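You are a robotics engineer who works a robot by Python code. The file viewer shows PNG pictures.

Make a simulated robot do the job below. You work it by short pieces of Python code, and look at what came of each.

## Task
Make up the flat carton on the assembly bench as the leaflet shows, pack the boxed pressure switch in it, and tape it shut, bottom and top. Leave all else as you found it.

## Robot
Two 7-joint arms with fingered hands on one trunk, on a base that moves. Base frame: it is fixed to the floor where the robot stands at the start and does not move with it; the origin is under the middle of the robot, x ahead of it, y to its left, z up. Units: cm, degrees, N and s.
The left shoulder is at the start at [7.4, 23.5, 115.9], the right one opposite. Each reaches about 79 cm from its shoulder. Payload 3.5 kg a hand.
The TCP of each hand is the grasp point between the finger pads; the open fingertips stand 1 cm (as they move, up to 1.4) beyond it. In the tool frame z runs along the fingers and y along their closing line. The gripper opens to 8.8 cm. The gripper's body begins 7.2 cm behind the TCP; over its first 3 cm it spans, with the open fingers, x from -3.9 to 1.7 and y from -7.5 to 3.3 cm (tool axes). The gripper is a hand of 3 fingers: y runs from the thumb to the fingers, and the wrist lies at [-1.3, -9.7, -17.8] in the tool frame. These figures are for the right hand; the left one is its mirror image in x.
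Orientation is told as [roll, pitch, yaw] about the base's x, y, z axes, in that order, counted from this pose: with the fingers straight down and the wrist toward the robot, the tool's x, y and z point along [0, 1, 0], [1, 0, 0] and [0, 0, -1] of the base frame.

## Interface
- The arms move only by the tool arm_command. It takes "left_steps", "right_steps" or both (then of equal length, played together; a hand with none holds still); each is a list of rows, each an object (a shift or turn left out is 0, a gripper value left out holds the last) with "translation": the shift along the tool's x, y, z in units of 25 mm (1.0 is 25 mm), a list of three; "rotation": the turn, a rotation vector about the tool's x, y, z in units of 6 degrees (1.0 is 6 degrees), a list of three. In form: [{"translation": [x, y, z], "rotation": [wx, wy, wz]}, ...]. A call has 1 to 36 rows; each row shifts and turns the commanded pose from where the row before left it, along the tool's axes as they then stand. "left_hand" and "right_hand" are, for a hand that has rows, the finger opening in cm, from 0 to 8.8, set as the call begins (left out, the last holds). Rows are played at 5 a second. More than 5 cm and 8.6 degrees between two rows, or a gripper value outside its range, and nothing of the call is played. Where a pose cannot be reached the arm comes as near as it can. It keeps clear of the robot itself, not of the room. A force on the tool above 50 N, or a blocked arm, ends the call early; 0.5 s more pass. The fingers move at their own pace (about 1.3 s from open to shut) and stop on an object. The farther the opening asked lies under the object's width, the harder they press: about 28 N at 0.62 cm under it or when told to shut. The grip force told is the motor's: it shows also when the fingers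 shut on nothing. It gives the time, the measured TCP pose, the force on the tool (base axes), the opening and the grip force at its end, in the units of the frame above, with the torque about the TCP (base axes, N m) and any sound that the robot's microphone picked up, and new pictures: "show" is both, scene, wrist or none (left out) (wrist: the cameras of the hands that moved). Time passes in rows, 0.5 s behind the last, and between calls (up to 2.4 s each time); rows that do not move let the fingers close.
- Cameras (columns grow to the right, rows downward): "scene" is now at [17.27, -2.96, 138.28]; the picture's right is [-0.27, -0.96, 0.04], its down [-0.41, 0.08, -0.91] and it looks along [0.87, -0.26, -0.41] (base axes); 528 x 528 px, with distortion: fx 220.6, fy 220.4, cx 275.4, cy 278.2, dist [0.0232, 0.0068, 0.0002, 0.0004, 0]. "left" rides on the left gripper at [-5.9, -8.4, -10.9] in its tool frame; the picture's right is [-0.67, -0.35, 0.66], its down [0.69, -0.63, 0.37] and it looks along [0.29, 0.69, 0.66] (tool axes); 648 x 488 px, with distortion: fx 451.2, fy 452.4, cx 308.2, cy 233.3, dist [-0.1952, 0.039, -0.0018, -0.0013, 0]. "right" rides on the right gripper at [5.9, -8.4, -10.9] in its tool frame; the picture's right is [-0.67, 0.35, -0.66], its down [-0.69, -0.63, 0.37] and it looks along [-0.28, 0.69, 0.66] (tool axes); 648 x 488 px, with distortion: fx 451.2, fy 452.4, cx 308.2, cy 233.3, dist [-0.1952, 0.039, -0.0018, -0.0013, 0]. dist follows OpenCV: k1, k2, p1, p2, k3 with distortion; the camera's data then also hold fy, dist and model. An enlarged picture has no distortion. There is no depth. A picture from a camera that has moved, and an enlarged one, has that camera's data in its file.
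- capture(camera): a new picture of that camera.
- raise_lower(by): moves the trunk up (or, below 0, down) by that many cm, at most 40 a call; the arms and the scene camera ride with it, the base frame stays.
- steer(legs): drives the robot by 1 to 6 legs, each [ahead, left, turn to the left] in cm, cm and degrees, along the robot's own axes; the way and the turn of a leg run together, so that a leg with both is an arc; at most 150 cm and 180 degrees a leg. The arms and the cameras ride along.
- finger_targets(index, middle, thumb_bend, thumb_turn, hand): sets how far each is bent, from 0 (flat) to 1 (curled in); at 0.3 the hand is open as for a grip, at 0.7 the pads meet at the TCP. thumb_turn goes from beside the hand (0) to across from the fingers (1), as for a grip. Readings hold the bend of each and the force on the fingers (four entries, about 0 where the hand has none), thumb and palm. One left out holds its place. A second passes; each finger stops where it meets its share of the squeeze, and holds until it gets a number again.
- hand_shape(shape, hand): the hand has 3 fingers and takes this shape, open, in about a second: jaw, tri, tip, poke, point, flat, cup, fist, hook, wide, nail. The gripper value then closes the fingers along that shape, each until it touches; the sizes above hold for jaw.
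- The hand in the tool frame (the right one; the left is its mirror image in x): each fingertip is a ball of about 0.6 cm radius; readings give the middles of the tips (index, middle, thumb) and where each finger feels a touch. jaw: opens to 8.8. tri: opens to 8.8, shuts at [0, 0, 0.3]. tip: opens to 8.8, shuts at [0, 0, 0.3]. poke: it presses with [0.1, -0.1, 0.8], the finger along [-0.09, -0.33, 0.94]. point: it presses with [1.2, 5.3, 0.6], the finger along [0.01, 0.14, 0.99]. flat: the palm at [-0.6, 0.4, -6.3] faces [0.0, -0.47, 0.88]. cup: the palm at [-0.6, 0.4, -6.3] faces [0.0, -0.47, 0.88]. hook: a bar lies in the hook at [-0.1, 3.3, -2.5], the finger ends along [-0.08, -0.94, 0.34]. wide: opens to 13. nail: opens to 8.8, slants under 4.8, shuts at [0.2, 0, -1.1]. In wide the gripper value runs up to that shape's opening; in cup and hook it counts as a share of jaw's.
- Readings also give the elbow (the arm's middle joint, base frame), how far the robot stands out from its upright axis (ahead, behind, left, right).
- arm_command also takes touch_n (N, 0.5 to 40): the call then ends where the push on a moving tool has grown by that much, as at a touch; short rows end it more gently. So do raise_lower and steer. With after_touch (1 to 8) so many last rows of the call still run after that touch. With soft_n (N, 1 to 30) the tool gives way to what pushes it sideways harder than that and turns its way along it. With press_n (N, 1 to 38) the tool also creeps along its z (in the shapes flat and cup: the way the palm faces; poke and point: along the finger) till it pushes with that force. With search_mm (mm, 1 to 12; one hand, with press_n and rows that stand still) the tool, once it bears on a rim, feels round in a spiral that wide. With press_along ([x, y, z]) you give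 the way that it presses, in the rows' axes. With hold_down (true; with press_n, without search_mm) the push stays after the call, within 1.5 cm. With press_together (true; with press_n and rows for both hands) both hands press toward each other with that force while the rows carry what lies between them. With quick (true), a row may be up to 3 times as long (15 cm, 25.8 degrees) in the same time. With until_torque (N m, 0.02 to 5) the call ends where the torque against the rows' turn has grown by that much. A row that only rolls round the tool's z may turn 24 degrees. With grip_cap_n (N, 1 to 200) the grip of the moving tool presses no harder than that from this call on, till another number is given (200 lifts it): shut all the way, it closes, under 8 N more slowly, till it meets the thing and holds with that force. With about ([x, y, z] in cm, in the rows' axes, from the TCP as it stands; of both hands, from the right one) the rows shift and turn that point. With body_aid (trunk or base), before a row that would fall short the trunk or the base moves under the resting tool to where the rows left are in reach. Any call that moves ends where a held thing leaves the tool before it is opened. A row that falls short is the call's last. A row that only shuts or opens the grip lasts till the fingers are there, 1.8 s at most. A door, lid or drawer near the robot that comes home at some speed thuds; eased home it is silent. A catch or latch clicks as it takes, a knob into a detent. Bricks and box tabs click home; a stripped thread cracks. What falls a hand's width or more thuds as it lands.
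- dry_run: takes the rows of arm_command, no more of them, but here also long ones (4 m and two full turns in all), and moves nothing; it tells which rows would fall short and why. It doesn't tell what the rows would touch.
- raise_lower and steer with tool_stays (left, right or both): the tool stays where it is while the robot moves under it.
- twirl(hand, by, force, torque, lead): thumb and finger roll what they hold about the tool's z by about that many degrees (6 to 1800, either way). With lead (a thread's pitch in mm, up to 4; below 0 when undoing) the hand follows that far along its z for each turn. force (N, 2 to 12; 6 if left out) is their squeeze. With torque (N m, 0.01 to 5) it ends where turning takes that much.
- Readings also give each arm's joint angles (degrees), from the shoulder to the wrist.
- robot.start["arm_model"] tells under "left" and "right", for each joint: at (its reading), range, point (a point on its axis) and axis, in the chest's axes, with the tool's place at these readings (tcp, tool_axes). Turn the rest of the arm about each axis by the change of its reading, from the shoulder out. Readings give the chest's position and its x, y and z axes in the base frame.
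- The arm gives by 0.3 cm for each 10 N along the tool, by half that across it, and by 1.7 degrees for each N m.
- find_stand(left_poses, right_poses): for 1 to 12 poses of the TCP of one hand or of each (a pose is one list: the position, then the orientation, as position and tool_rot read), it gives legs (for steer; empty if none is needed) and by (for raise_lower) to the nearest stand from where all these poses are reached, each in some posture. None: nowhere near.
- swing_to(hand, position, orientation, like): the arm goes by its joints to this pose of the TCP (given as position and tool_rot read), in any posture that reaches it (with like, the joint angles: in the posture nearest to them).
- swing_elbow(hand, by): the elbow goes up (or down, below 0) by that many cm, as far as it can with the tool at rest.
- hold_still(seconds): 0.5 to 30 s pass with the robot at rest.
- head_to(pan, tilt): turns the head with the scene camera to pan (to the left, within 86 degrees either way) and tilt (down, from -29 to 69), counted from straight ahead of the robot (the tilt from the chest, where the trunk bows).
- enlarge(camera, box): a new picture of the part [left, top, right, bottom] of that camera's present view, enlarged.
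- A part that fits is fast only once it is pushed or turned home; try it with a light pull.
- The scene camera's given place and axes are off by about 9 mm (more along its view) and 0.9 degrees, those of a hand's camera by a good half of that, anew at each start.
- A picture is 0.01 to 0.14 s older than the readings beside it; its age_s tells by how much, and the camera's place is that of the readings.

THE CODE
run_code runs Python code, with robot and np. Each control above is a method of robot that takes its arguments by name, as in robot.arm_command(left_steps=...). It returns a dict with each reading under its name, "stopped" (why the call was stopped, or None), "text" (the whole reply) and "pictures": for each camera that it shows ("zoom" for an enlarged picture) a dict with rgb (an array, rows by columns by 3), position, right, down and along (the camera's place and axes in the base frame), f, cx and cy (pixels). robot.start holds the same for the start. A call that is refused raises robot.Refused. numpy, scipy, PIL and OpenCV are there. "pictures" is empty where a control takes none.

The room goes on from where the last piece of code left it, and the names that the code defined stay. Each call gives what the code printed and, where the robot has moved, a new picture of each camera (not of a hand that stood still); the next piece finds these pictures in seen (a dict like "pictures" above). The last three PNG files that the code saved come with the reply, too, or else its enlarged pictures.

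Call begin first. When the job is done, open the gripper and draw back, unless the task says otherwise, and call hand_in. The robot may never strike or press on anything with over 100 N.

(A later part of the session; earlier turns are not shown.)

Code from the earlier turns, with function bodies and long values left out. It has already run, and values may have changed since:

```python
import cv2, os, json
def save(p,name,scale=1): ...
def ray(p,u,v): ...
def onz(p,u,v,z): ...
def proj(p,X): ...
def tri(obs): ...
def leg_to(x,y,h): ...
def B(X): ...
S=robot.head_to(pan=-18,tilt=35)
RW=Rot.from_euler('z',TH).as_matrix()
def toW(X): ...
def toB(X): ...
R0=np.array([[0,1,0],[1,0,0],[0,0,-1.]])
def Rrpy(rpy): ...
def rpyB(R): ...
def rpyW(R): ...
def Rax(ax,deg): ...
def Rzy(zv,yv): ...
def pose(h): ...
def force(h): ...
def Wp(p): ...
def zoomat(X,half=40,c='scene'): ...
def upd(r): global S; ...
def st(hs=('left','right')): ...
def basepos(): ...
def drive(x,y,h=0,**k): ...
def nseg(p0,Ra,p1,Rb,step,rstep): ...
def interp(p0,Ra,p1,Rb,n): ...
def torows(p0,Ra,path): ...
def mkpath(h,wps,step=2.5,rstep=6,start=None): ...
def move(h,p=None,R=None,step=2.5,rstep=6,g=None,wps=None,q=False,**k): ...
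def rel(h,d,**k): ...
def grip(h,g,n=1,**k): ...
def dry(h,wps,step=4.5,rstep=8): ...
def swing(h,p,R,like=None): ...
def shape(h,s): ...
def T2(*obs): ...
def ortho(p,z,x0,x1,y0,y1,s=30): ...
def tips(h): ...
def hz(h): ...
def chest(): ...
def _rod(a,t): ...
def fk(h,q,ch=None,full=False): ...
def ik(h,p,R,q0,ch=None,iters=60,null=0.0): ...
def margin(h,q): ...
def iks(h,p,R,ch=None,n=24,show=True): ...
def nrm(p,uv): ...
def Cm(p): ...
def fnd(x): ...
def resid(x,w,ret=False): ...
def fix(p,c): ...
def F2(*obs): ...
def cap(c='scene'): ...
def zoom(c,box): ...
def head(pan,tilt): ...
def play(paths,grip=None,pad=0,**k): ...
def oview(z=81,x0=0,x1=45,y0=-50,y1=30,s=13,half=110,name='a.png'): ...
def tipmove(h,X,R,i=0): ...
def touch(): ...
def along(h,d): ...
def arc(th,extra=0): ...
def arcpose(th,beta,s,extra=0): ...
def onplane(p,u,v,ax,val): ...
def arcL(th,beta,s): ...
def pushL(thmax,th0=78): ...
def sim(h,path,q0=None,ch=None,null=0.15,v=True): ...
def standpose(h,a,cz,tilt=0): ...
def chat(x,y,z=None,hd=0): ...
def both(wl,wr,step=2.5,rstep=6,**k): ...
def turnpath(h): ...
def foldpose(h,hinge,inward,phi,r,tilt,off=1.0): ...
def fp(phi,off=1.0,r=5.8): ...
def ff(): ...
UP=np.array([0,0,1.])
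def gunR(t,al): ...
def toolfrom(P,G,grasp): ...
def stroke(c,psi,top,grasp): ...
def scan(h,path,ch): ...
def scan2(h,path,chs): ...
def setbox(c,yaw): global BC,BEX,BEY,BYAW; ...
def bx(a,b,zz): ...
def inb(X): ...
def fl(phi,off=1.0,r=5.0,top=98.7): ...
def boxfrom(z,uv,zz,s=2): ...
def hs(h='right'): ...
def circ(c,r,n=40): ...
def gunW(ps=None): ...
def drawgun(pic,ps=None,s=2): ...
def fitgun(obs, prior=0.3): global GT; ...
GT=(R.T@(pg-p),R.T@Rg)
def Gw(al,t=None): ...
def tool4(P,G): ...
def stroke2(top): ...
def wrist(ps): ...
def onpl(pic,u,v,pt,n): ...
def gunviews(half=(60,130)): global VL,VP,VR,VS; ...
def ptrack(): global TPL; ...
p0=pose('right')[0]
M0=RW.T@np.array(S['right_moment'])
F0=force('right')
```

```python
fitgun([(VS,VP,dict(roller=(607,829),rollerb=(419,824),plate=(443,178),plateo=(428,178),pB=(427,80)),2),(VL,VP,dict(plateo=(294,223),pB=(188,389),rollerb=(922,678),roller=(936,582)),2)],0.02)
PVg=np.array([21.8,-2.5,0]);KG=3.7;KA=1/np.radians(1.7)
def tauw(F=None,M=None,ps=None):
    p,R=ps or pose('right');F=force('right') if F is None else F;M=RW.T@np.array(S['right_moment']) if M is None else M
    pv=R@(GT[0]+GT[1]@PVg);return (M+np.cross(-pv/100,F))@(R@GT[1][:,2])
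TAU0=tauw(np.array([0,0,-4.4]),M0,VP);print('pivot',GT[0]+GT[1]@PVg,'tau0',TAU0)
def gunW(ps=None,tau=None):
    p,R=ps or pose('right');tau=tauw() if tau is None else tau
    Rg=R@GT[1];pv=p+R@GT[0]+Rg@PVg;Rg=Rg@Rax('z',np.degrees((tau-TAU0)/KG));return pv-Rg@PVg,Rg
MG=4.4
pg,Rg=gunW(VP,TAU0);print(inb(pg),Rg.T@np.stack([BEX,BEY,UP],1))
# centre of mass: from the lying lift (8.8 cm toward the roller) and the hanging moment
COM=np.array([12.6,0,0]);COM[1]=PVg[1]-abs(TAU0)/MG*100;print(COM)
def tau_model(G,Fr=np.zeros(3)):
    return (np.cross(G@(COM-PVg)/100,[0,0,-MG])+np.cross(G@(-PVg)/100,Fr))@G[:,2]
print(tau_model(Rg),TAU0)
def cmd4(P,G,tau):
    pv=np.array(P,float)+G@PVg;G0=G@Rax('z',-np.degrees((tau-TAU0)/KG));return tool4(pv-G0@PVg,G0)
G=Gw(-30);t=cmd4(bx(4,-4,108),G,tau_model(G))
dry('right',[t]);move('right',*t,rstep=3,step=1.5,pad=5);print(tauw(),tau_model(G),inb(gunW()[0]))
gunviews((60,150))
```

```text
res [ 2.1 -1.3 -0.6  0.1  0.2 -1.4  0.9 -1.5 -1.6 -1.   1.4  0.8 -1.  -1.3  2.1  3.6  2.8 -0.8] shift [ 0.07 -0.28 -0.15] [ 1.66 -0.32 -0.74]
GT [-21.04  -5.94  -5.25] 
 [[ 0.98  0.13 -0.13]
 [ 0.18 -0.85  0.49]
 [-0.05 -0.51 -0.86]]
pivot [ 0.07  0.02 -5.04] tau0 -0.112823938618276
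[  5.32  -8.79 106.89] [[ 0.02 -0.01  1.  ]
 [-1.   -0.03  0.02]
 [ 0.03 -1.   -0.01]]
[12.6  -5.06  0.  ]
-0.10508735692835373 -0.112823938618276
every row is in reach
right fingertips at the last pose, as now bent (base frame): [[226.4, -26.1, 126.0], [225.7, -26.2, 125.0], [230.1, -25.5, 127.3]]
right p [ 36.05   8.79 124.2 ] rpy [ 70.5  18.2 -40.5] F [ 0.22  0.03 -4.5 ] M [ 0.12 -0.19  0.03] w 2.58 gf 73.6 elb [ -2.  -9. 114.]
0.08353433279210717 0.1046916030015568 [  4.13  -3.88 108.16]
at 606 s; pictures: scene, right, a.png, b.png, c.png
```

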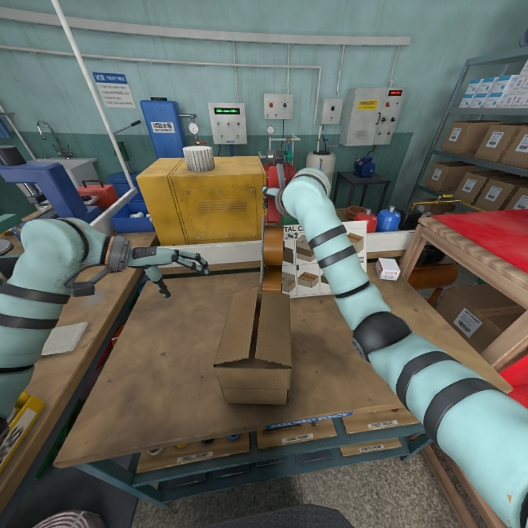

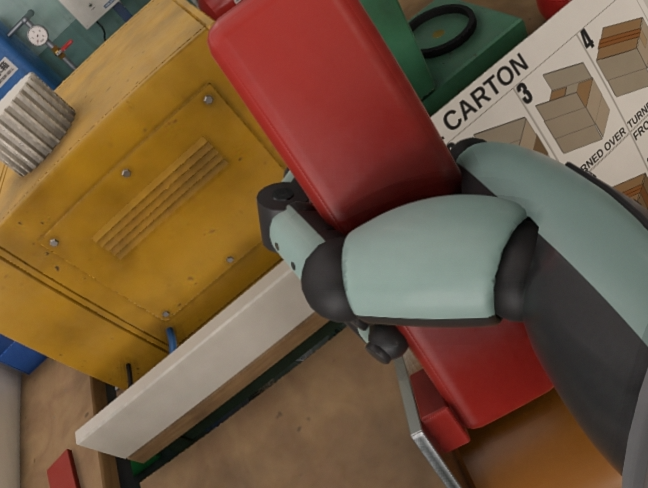

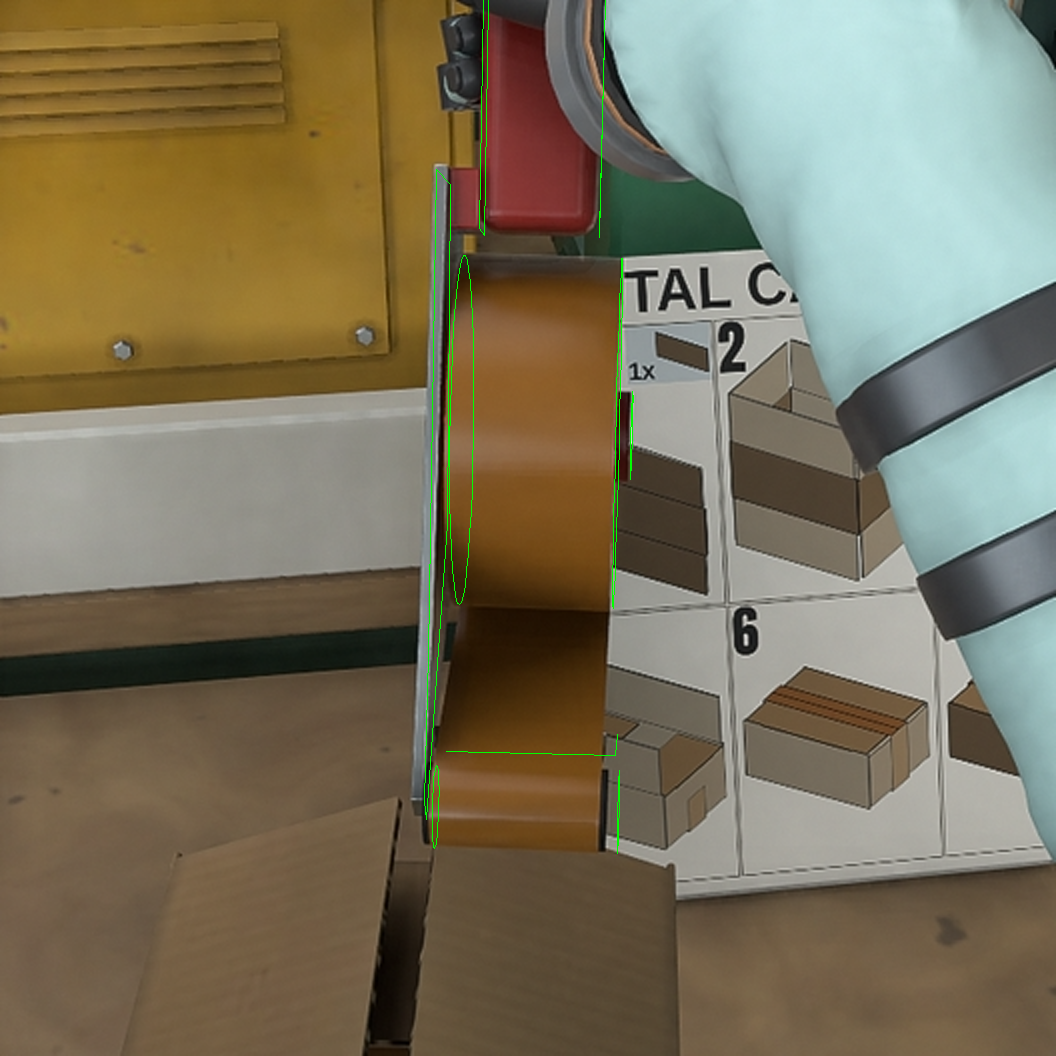

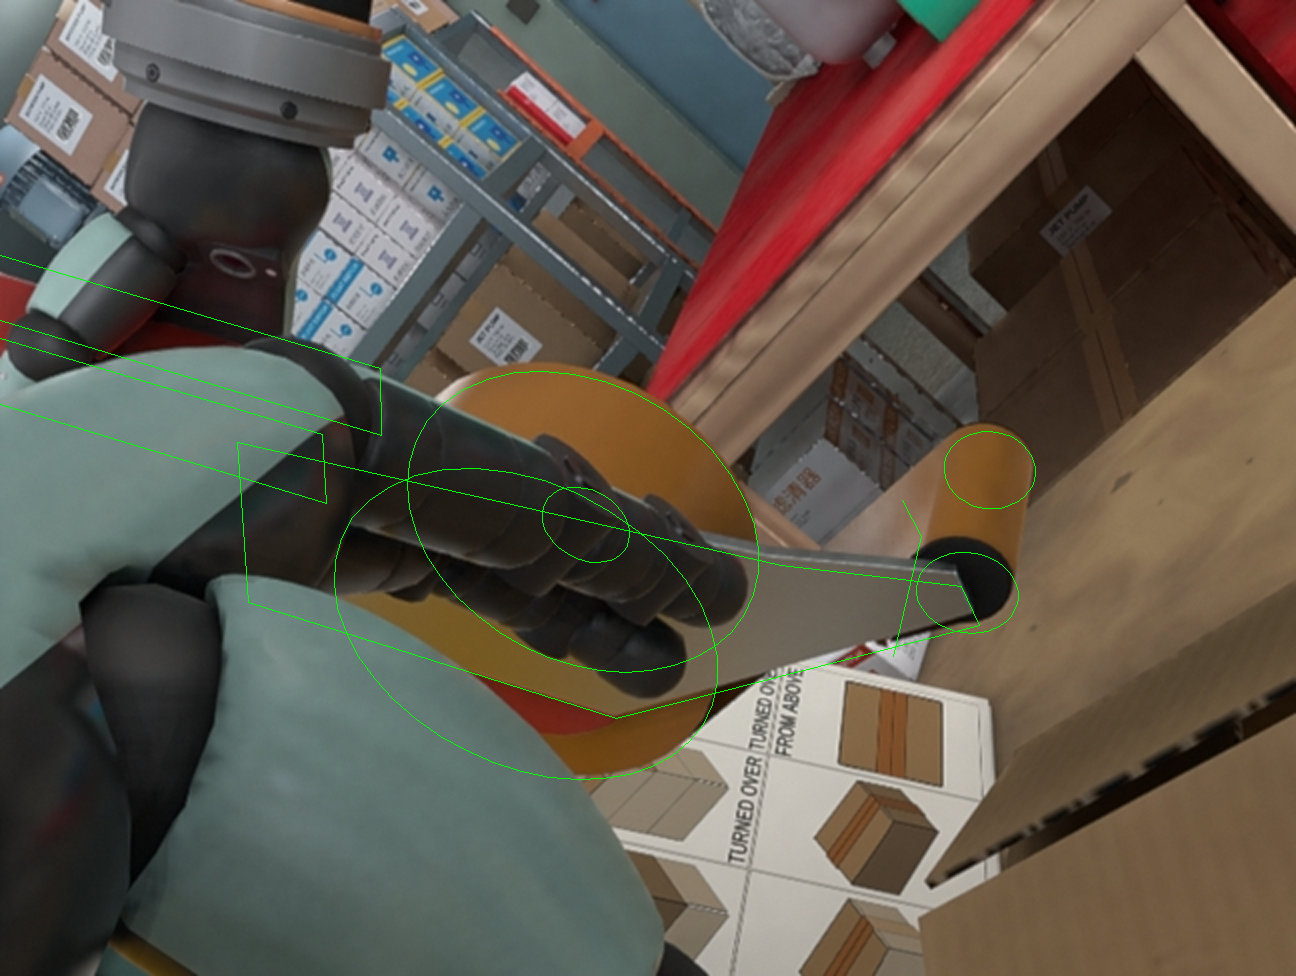

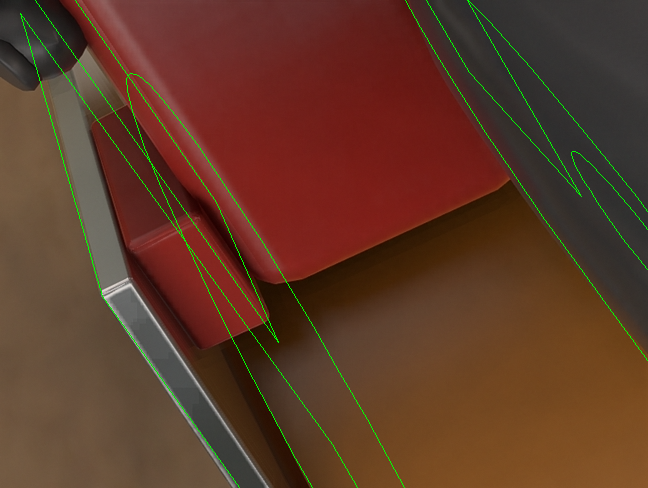

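```python
TOP=99.1;RC=1.6;SE=11.8;QL=RC*np.pi/2
S1=QL;S2=QL+2*SE;S3=S2+QL
LAT=0.0
def nominal(sg):
    zc=TOP-0.4
    if sg<0: s,zz,an=SE+RC,zc+sg,90
    elif sg<S1: an=90-np.degrees(sg/RC);s,zz=SE+RC*np.sin(np.radians(an)),zc+RC*np.cos(np.radians(an))
    elif sg<S2: s,zz,an=SE-(sg-S1),zc+RC,0
    elif sg<S3: an=-np.degrees((sg-S2)/RC);s,zz=-SE+RC*np.sin(np.radians(an)),zc+RC*np.cos(np.radians(an))
    else: s,zz,an=-SE-RC,zc-(sg-S3),-90
    a=np.radians(an);n=np.sin(a)*BEX+np.cos(a)*UP;t=-np.cos(a)*BEX+np.sin(a)*UP
    return bx(s,LAT,zz),n,t
def alpha(sg): return np.interp(sg,[-5,-1.5,S1,S1+5,S2-8,S2,S3,S3+5],[-15,-12,18,24,30,50,58,60])
def Ndes(sg): return np.interp(sg,[0,S1,S2,S3],[3,6,6,3])
def planpose(sg,T=2.5,N=None,dz=0):
    P,n,t=nominal(sg);G=Gw(alpha(sg));N=Ndes(sg) if N is None else N
    return cmd4(P+UP*dz,G,tau_model(G,N*n-T*t))
SG=[-4.2,0,S1,S1+5,S1+10,S1+15,S1+20,S2,S3,S3+4.5]
path=[planpose(s) for s in SG]
G=Gw(30);path.append(cmd4(nominal(S3+4.5)[0],G,tau_model(G)))
for s,k in zip(SG+[99],path): print(round(s,1),k[0],wrist(k))
for b0,b1,cz in [((-32,16),(-50,20),124),((-34,20),(-48,22),126)]:
    chs=[chat(*b0,cz)]*5+[chat(*((np.array(b0)+b1)/2),cz)]+[chat(*b1,cz)]*5
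    res=scan2('right',path,chs);print(b0,b1,cz)
    for r_ in res[:2]:
        o=r_[2];print('   err',round(r_[0],1),'margin',round(r_[1]),o[0][0].round(0),o[4][0].round(0),o[-2][0].round(0),'elb',o[0][2][3].round(0),o[3][2][3].round(0),o[-2][2][3].round(0),'wr',o[-2][2][5].round(0))
print(S['right_joint angles'],chest()[0])
```

```text
-4.2 [ 40.83  11.95 113.51] [ 23.26   3.93 119.82]
0 [ 36.21  12.69 119.62] [ 17.53   4.85 121.13]
2.5 [ 27.7   14.05 121.82] [  9.51   6.13 117.49]
7.5 [ 20.56  15.19 121.46] [  2.77   7.21 115.77]
12.5 [ 14.6   16.15 121.21] [ -2.96   8.13 114.88]
17.5 [  8.65  17.1  120.91] [ -8.64   9.04 113.95]
22.5 [ -0.14  18.51 119.23] [-16.1   10.23 109.78]
26.1 [ -6.47  19.53 117.39] [-21.02  11.02 106.05]
28.6 [-10.91  20.24 114.48] [-18.64  10.64  98.33]
33.1 [-11.37  20.31 109.47] [-18.7   10.65  93.17]
99 [ -1.75  18.77 115.45] [-16.52  10.3  104.36]
(-32, 16) (-50, 20) 124
   err 0.0 margin 16 [ 108.   40. -114.   86.   15.  -52. -133.] [  90.   45. -101.  122.    4. -111. -133.] [  47.   32.  -87.   95.  -78. -106. -146.] elb [  1. -14. 135.] [  1. -18. 126.] [-25. -14. 106.] wr [-19.  11.  93.]
   err 0.0 margin 13 [ 51.   1.  -5.  85.  14. -55. 110.] [ 19.  -4. -22. 120. -18. -34. 105.] [ 10.  10. -36.  94.  -6.  65.  21.] elb [ -5.  -4. 105.] [-21.  -3.  95.] [-41.  -7.  94.] wr [-19.  11.  93.]
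(-34, 20) (-48, 22) 126
   err 0.0 margin 18 [ 50.   5.  -2.  80.  19. -49. 103.] [ 14.  -3. -18. 121. -11. -28.  96.] [  6.  13. -37.  95.  -7.  70.  19.] elb [ -7.  -2. 107.] [-23.  -1.  97.] [-41.  -7.  96.] wr [-19.  11.  93.]
   err 0.0 margin 15 [ 104.   43. -116.   82.    6.  -46. -130.] [  83.   50.  -99.  123.   -5. -106. -136.] [  40.   34.  -83.   96.  -86. -104. -145.] elb [ -1. -12. 135.] [ -3. -18. 127.] [-26. -14. 106.] wr [-19.  11.  93.]
[66.3, 11.1, -5.8, 76.7, 39.6, -84.4, 128.1] [-34.92  13.81 124.46]
at 606 s; pictures: none, as the robot has not moved
```

```python
drive(-32,18,0,tool_stays='both');st()
def freepose(P,al):
    G=Gw(al);return cmd4(P,G,tau_model(G))
w=[freepose(bx(16,0,108),-15),freepose(bx(15.5,0,94.6),-15)]
dry('right',w)
move('right',wps=w,rstep=3,step=1.2,pad=5);print(tauw(),inb(gunW()[0]),S['right_joint angles'])
move('left',[30,30,103],Rax('z',0)@Rax('x',-25)@Rax('z',-90)@R0,pad=2)
gunviews((60,170))
```

```text
base [-32.45  18.18  -0.2 ] None
left p [ 17.83  26.1  114.16] rpy [  0.  -24.6 -77.9] F [-0.38 -0.19  0.5 ] M [-0.04 -0.03  0.04] w 8.08 gf 0.1 elb [ -5.  53. 109.]
right p [ 36.02   8.8  124.18] rpy [ 70.6  18.6 -40.5] F [-0.12  0.89 -4.8 ] M [ 0.12 -0.24  0.02] w 2.58 gf 73.8 elb [ -0.  -8. 112.]
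every row is in reach
right fingertips at the last pose, as now bent (base frame): [[232.1, -21.0, 115.1], [231.8, -21.1, 113.9], [235.3, -20.7, 117.5]]
right p [ 43.49  11.3  113.91] rpy [ 78.8   4.4 -38.6] F [ 0.44 -0.26 -3.7 ] M [ 0.12 -0.16  0.03] w 2.58 gf 72.5 elb [ -1.  -6. 110.]
0.05603867493344369 [15.95 -0.27 94.42] [59.1, 11.4, -12.6, 59.4, 20.0, -37.2, 110.9]
!!! ['left hand out of reach, approached as far as the arm can: row 7 (row 7: the arm is stretched; short by 0.5 cm and 0.0 degrees)']
Traceback (most recent call last):
  File "code91", line 8, in <module>
    move('left',[30,30,103],Rax('z',0)@Rax('x',-25)@Rax('z',-90)@R0,pad=2)
    ~~~~^^^^^^^^^^^^^^^^^^^^^^^^^^^^^^^^^^^^^^^^^^^^^^^^^^^^^^^^^^^^^^^^^^
  File "code9", line 73, in move
    play({h:mkpath(h,wps or [(p,R)],step,rstep)},grip=None if g is None else {h:g},**k)
    ~~~~^^^^^^^^^^^^^^^^^^^^^^^^^^^^^^^^^^^^^^^^^^^^^^^^^^^^^^^^^^^^^^^^^^^^^^^^^^^^^^^
  File "code23", line 13, in play
    print('!!!',[l for l in S['text'].split('\n') if 'out of reach' in l]); raise RuntimeError('out of reach')
                                                                            ^^^^^^^^^^^^^^^^^^^^^^^^^^^^^^^^^^
RuntimeError: out of reach
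at 617 s; pictures: scene, right, left
```

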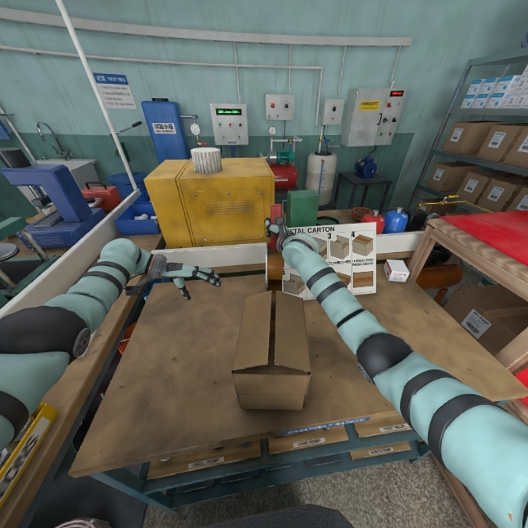

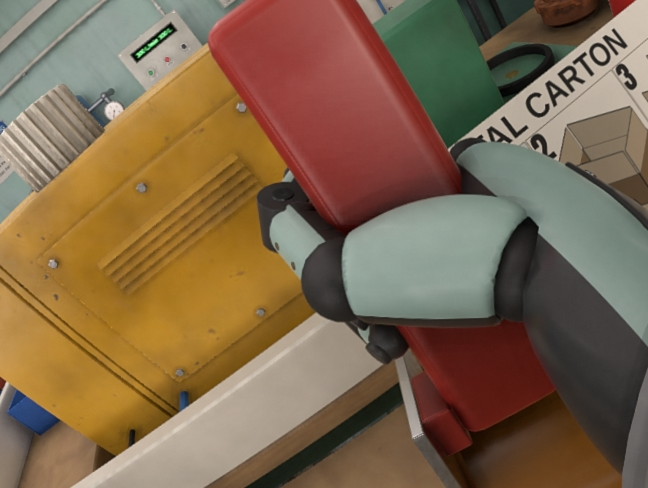

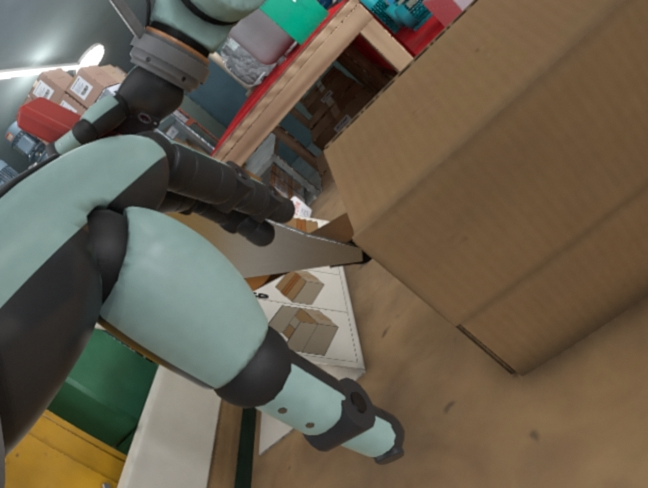

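```python
a=drawgun(zoomat(bx(14,0,97),120,'left'),s=1.5);save(a,'b.png')
RH=Rax('z',BYAW-90)@R0
move('left',wps=[([20,28,109],Rax('z',-90)@R0),(bx(-5,4,107),RH),(bx(-5,0,104),RH)],g=4.4,step=1.5,pad=3);print(S['left_fingertips'],inb(tips('left')))
move('left',bx(-5,0,100.2),RH,step=.4,pad=3);ff()
move('left',None,None,pad=6,press_n=16,hold_down=True);ff();print(inb(tips('left')))
z=zoomat(bx(2,0,99),70);save(drawgun(z),'a.png')
```

```text
left p [ 11.79  12.37 103.82] rpy [  0.    0.4 -99. ] F [ 1.09  1.32 -0.2 ] M [ 0.   -0.02 -0.01] w 4.36 gf 0.1 elb [ -2.  42. 110.]
[[-0.45, 2.81, 0.38], [0.87, 2.81, 0.29], [0.0, -2.77, 0.25]] [[ -5.88  -2.65 103.42]
 [ -4.56  -2.65 103.51]
 [ -5.44   2.93 103.59]]
left p [ 12.35  12.1  100.48] rpy [  0.   -0.1 -99.5] F [-1.29  0.23  5.6 ] M [ 0.01 -0.   -0.01] w 4.42 gf 0.0 elb [ -3.  42. 109.]
ff [0.1, 2.4, 0.0, 0.0, 2.8, 0.0] [29.8, 10.4, 0.0, 0.0, 50.5, 54.4]
left p [12.27 11.98 99.87] rpy [  0.   -0.1 -99.3] F [-0.52 -1.2  16.5 ] M [ 0.16 -0.06  0.08] w 4.52 gf 0.0 elb [ -2.  42. 108.]
ff [0.4, 5.6, 0.1, 0.0, 11.0, 0.1] [29.9, 10.3, 0.0, 0.1, 50.4, 54.4]
[[-5.37 -2.91 99.48]
 [-4.05 -2.96 99.58]
 [-4.95  2.77 99.61]]
at 630 s; pictures: scene, left, b.png, a.png
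```

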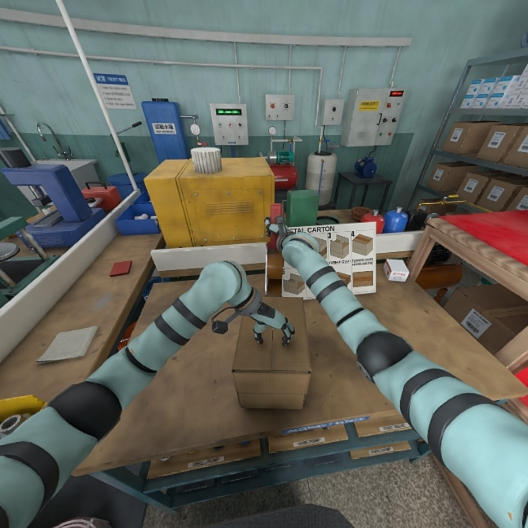

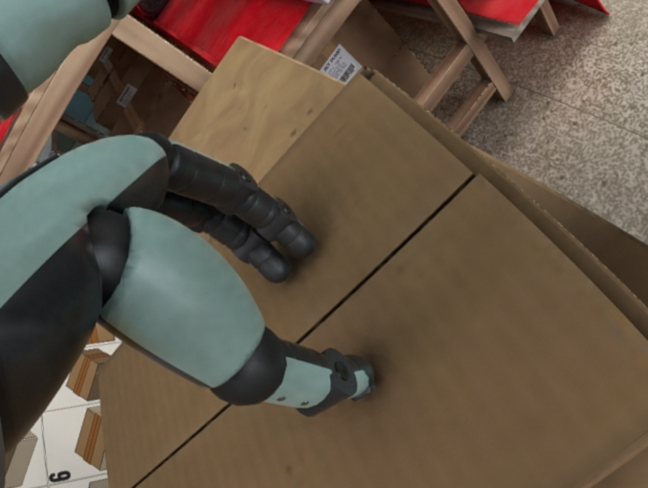

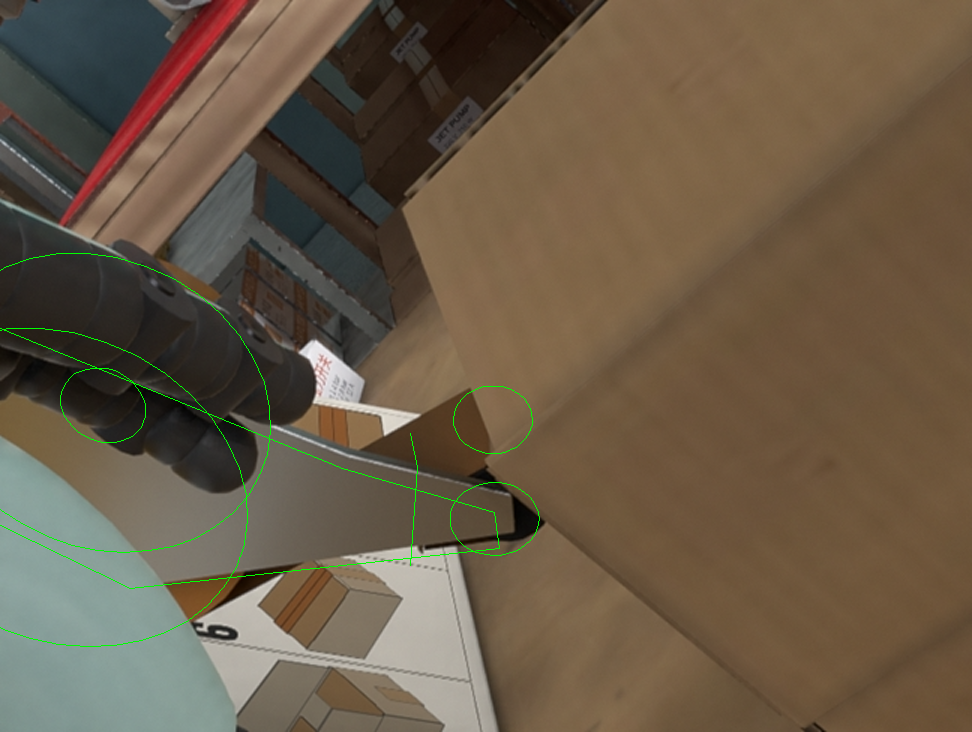

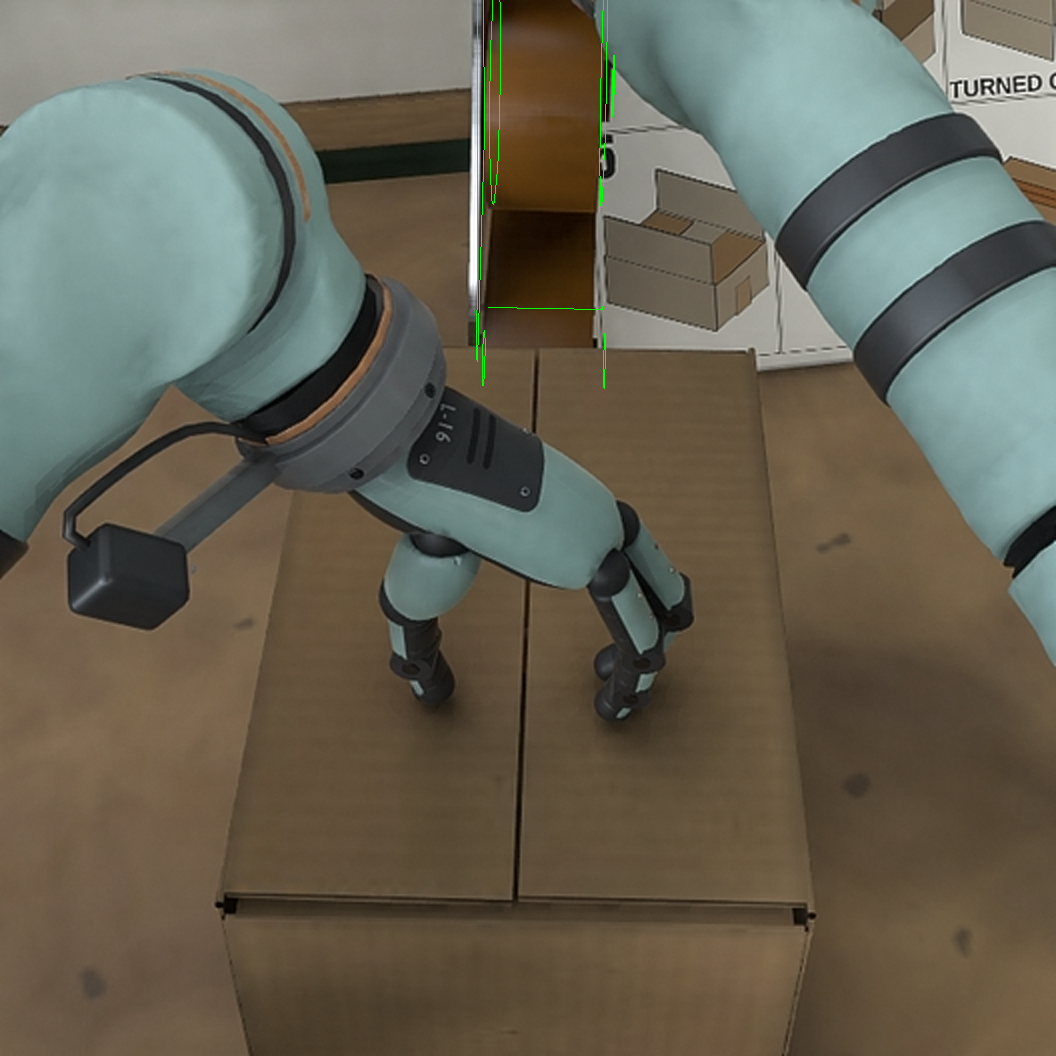

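```python
print(S['text'])
P,G=gunW();print(inb(P),tauw())
save(cap('scene'),'a.png',2)
z=zoomat(bx(5,0,99),90);save(z,'b.png',2)
save(cap('left'),'c.png',1)
```

```text
t: 630.3
left_position: [204.51, -27.96, 99.87]
left_tool_rot: [0.0, -0.1, -80.3]
left_force: [-0.1, -1.3, 16.5]
left_mean force: [-0.55, 0.07, 11.05]
left_still pressing with: 16
left_moment: [0.17, 0.0, 0.08]
left_gripper_width: 4.52
left_finger_force: 0.0
left_shape: jaw
left_bend: [0.5, 0.5, 0.51, 1.0]
left_finger forces: [0.4, 5.6, 0.1, 0.0, 11.0, 0.1]
left_fingertips: [[-0.45, 2.76, 0.39], [0.87, 2.81, 0.29], [-0.05, -2.92, 0.25]]
left_touch: [[-0.81, 3.04, 0.99], [0.77, 2.71, 1.12], [-0.34, -3.35, 1.02]]
left_joint angles: [55.5, 12.3, -35.4, 83.0, 101.9, -103.7, -8.2]
left_elbow: [180.77, -3.99, 108.46]
right_position: [234.17, -18.49, 113.95]
right_tool_rot: [79.0, 4.4, -19.6]
right_force: [0.1, -1.1, -4.4]
right_mean force: [-0.08, 0.09, -4.18]
right_moment: [0.19, -0.09, 0.02]
right_gripper_width: 2.58
right_finger_force: 72.8
right_shape: fingers
right_bend: [0.91, 0.91, 0.9, 0.69]
right_finger forces: [29.9, 10.3, 0.0, 0.1, 50.4, 54.4]
right_fingertips: [[0.41, -1.2, -3.42], [-0.79, -1.45, -3.42], [3.2, 1.52, -2.47]]
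right_touch: [[0.85, 1.98, -6.08], [-0.78, -1.36, -3.62], [2.03, -1.44, -4.3]]
right_joint angles: [59.0, 11.3, -12.7, 58.5, 19.6, -36.1, 110.8]
right_elbow: [197.46, -49.74, 110.34]
left joints allow a turn about the tool's z of: [70.0, -110.0]
trunk travel left (down, up): [-31.9, 13.5]
robot x, y, heading: [160.21, -36.67, 18.8]
stands out: [76.9, 26.0, 31.2, 30.9]
chest position: [159.35, -37.09, 124.53]
chest axes: [[0.9454, 0.3216, -0.0518], [-0.3221, 0.9467, 0.0002], [0.0491, 0.0165, 0.9987]]
head pan, tilt: [-8.1, 35.1]
[15.67 -0.24 94.52] 0.017348785213763367
at 630 s; pictures: a.png, b.png, c.png
```

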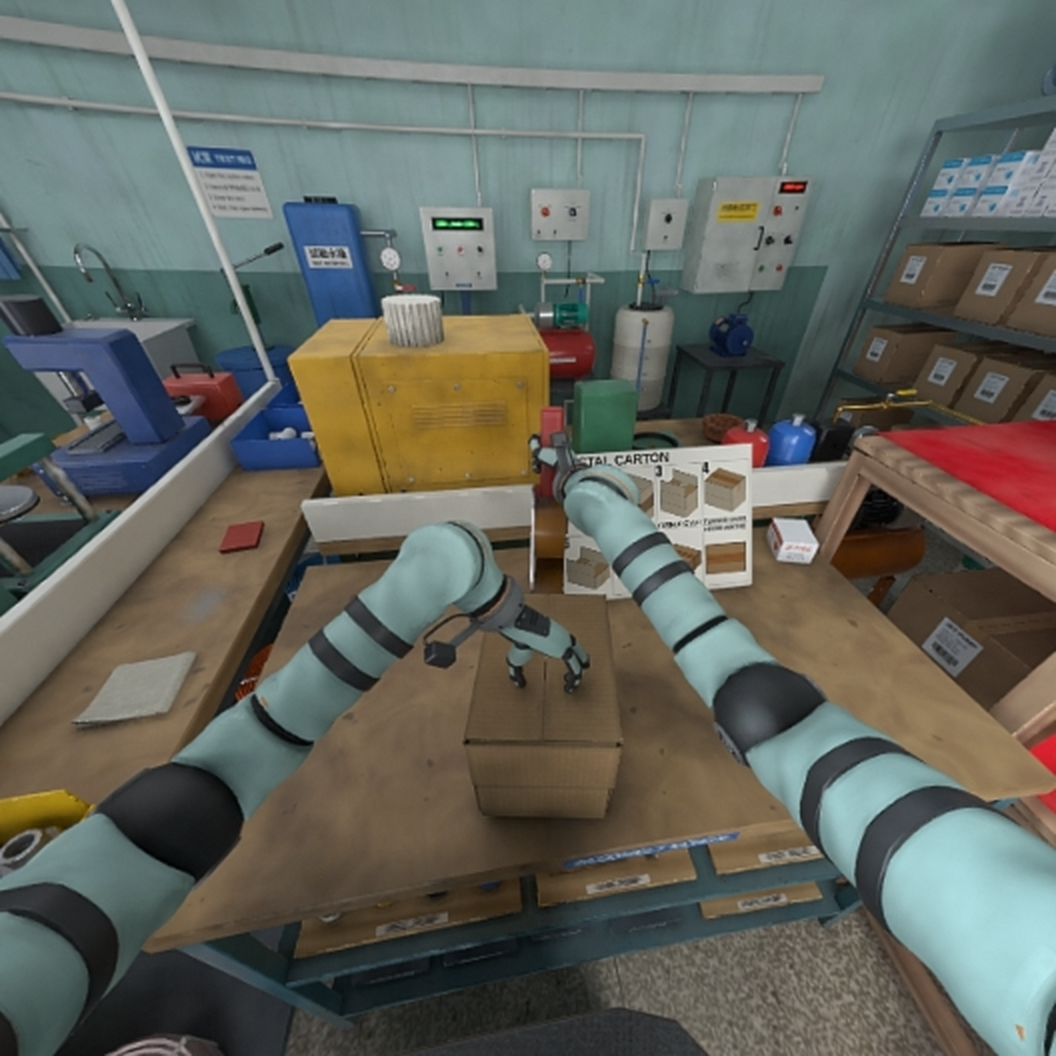

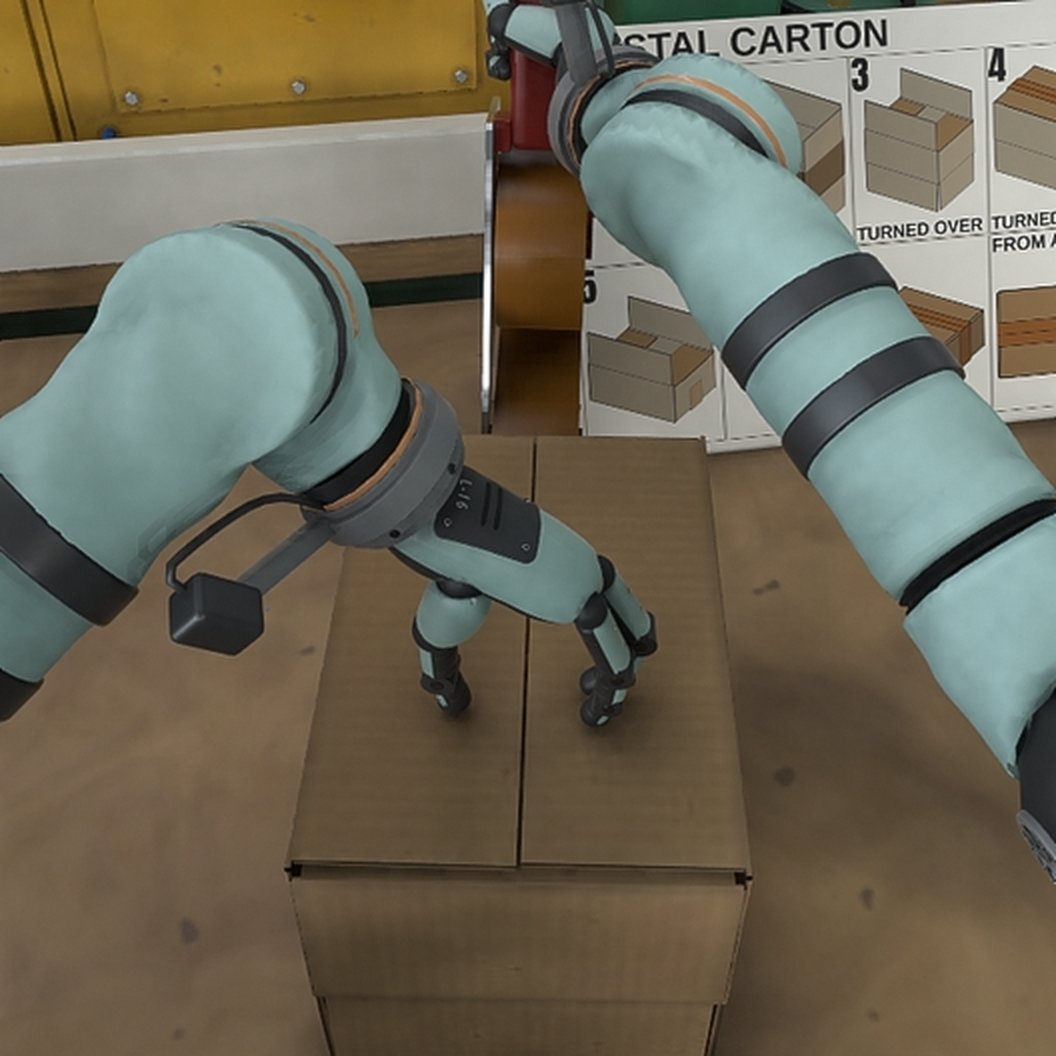

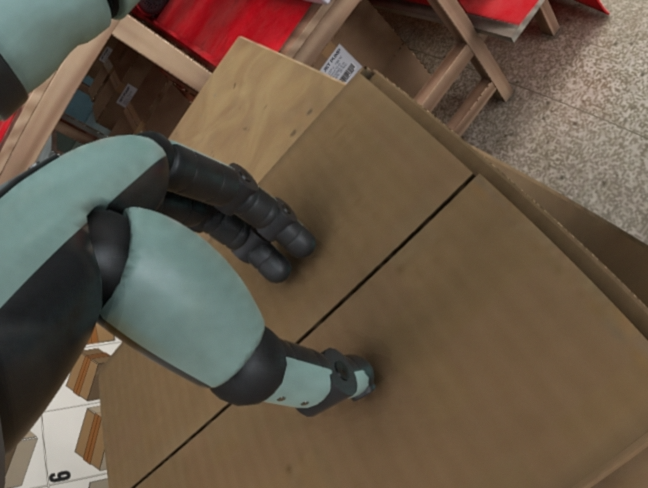

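```python
for uv in [(518,866),(535,437),(291,860),(748,870),(703,438)]:
    print(uv,inb(onz(z,uv[0]/2,uv[1]/2,99.1)))
print(LAT,RC,SE,S1,S2,S3,TOP)
save(drawgun(z),'a.png')
r_=cap('right');save(drawgun(r_),'b.png')
```

```text
(518, 866) [-11.94  -0.02  99.1 ]
(535, 437) [11.38 -0.06 99.1 ]
(291, 860) [-11.92   8.52  99.1 ]
(748, 870) [-11.88  -8.64  99.1 ]
(703, 438) [11.55 -8.72 99.1 ]
0.0 1.6 11.8 2.5132741228718345 26.113274122871836 28.62654824574367 99.1
at 630 s; pictures: a.png, b.png
```

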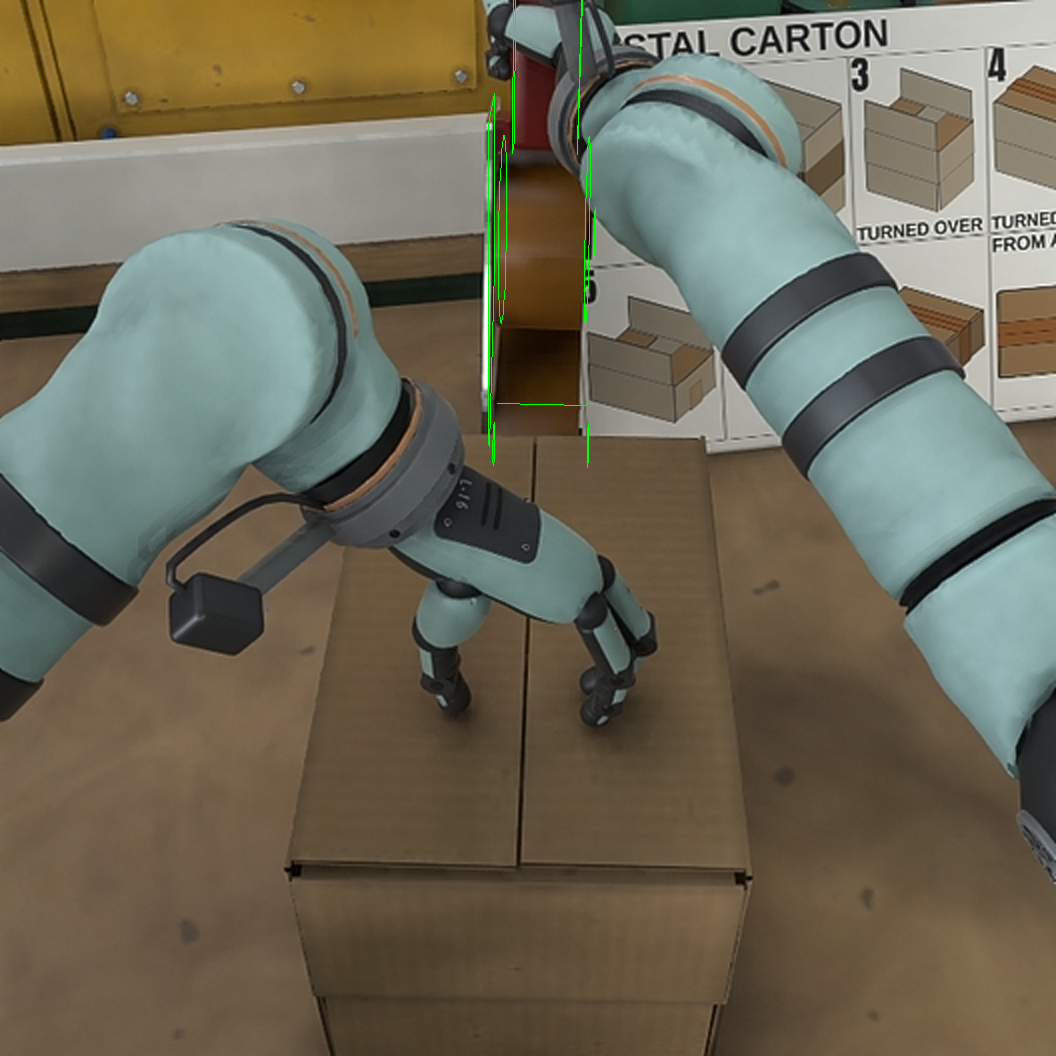

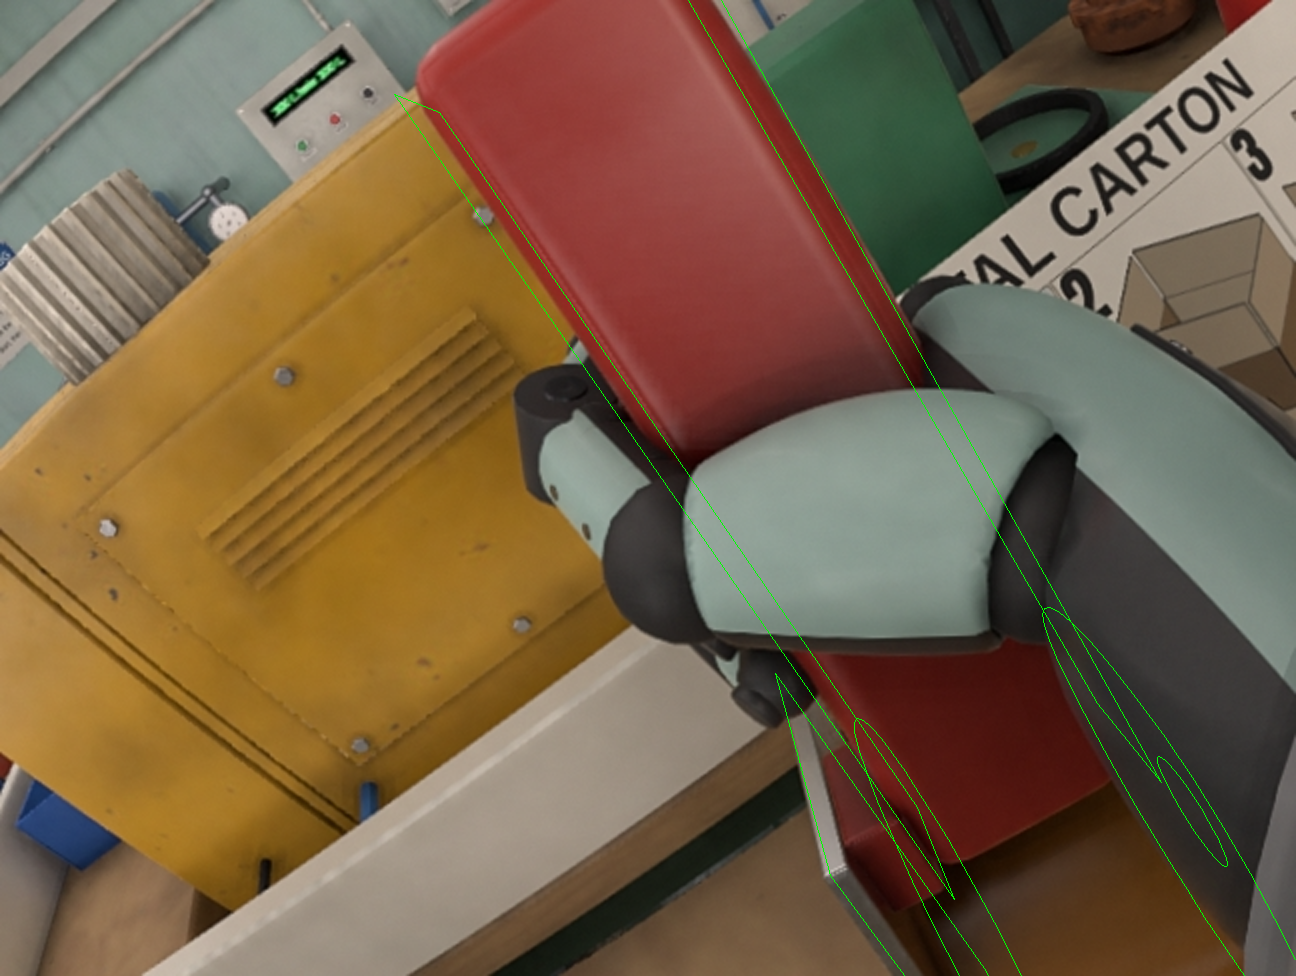

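```python
setbox((BC-0.2*BEX)[:2],BYAW)
def rep(tag=''):
    F=RW.T@np.array(S.get('right_mean force',S['right_force']))+np.array([0,0,MG]);P,G=gunW()
    u=G[:,0];al=np.degrees(np.arctan2(-u@BEX,u[2]))
    FL=RW.T@np.array(S.get('left_mean force',S['left_force']))
    print(tag,'P',inb(P).round(2),'al %.1f'%al,'F(s,l,z)',np.array([F@BEX,F@BEY,F[2]]).round(1),'tau %.2f'%tauw(),'L',np.array([FL@BEX,FL@BEY,FL[2]]).round(1),'ff',S['right_finger forces'],S['stopped'] or '')
    for ln in S['text'].split('\n'):
        if ':' not in ln or ln.split(':')[0] not in S: print('  >',ln)
for N in [0,0.8,1.6]:
    p,R=planpose(-4.3,T=0,N=N)
    move('right',p,R,step=0.5,rstep=1.5,q=True,pad=4);rep(N)
save(drawgun(zoomat(bx(10,0,101),60)),'a.png')
```

```text
box [16.94 11.38  0.  ] -9.103934733940255
0 P [14.61 -0.01 94.01] al -11.3 F(s,l,z) [ 1.1 -0.1  0.4] tau 0.18 L [ 0.4  0.2 16.3] ff [30.2, 10.6, 0.0, 0.0, 50.4, 53.9] 
0.8 P [14.69 -0.   93.93] al -10.6 F(s,l,z) [ 1.9 -0.1 -0.1] tau 0.39 L [-0.4 -0.  16.3] ff [29.9, 11.2, 0.1, 0.0, 50.6, 52.8] 
1.6 P [14.74 -0.04 93.97] al -10.9 F(s,l,z) [ 2.5 -0.1 -0. ] tau 0.53 L [-0.5  0.1 15.2] ff [30.0, 11.6, 0.1, 0.1, 51.5, 52.3]
at 637 s; pictures: scene, right, a.png
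```

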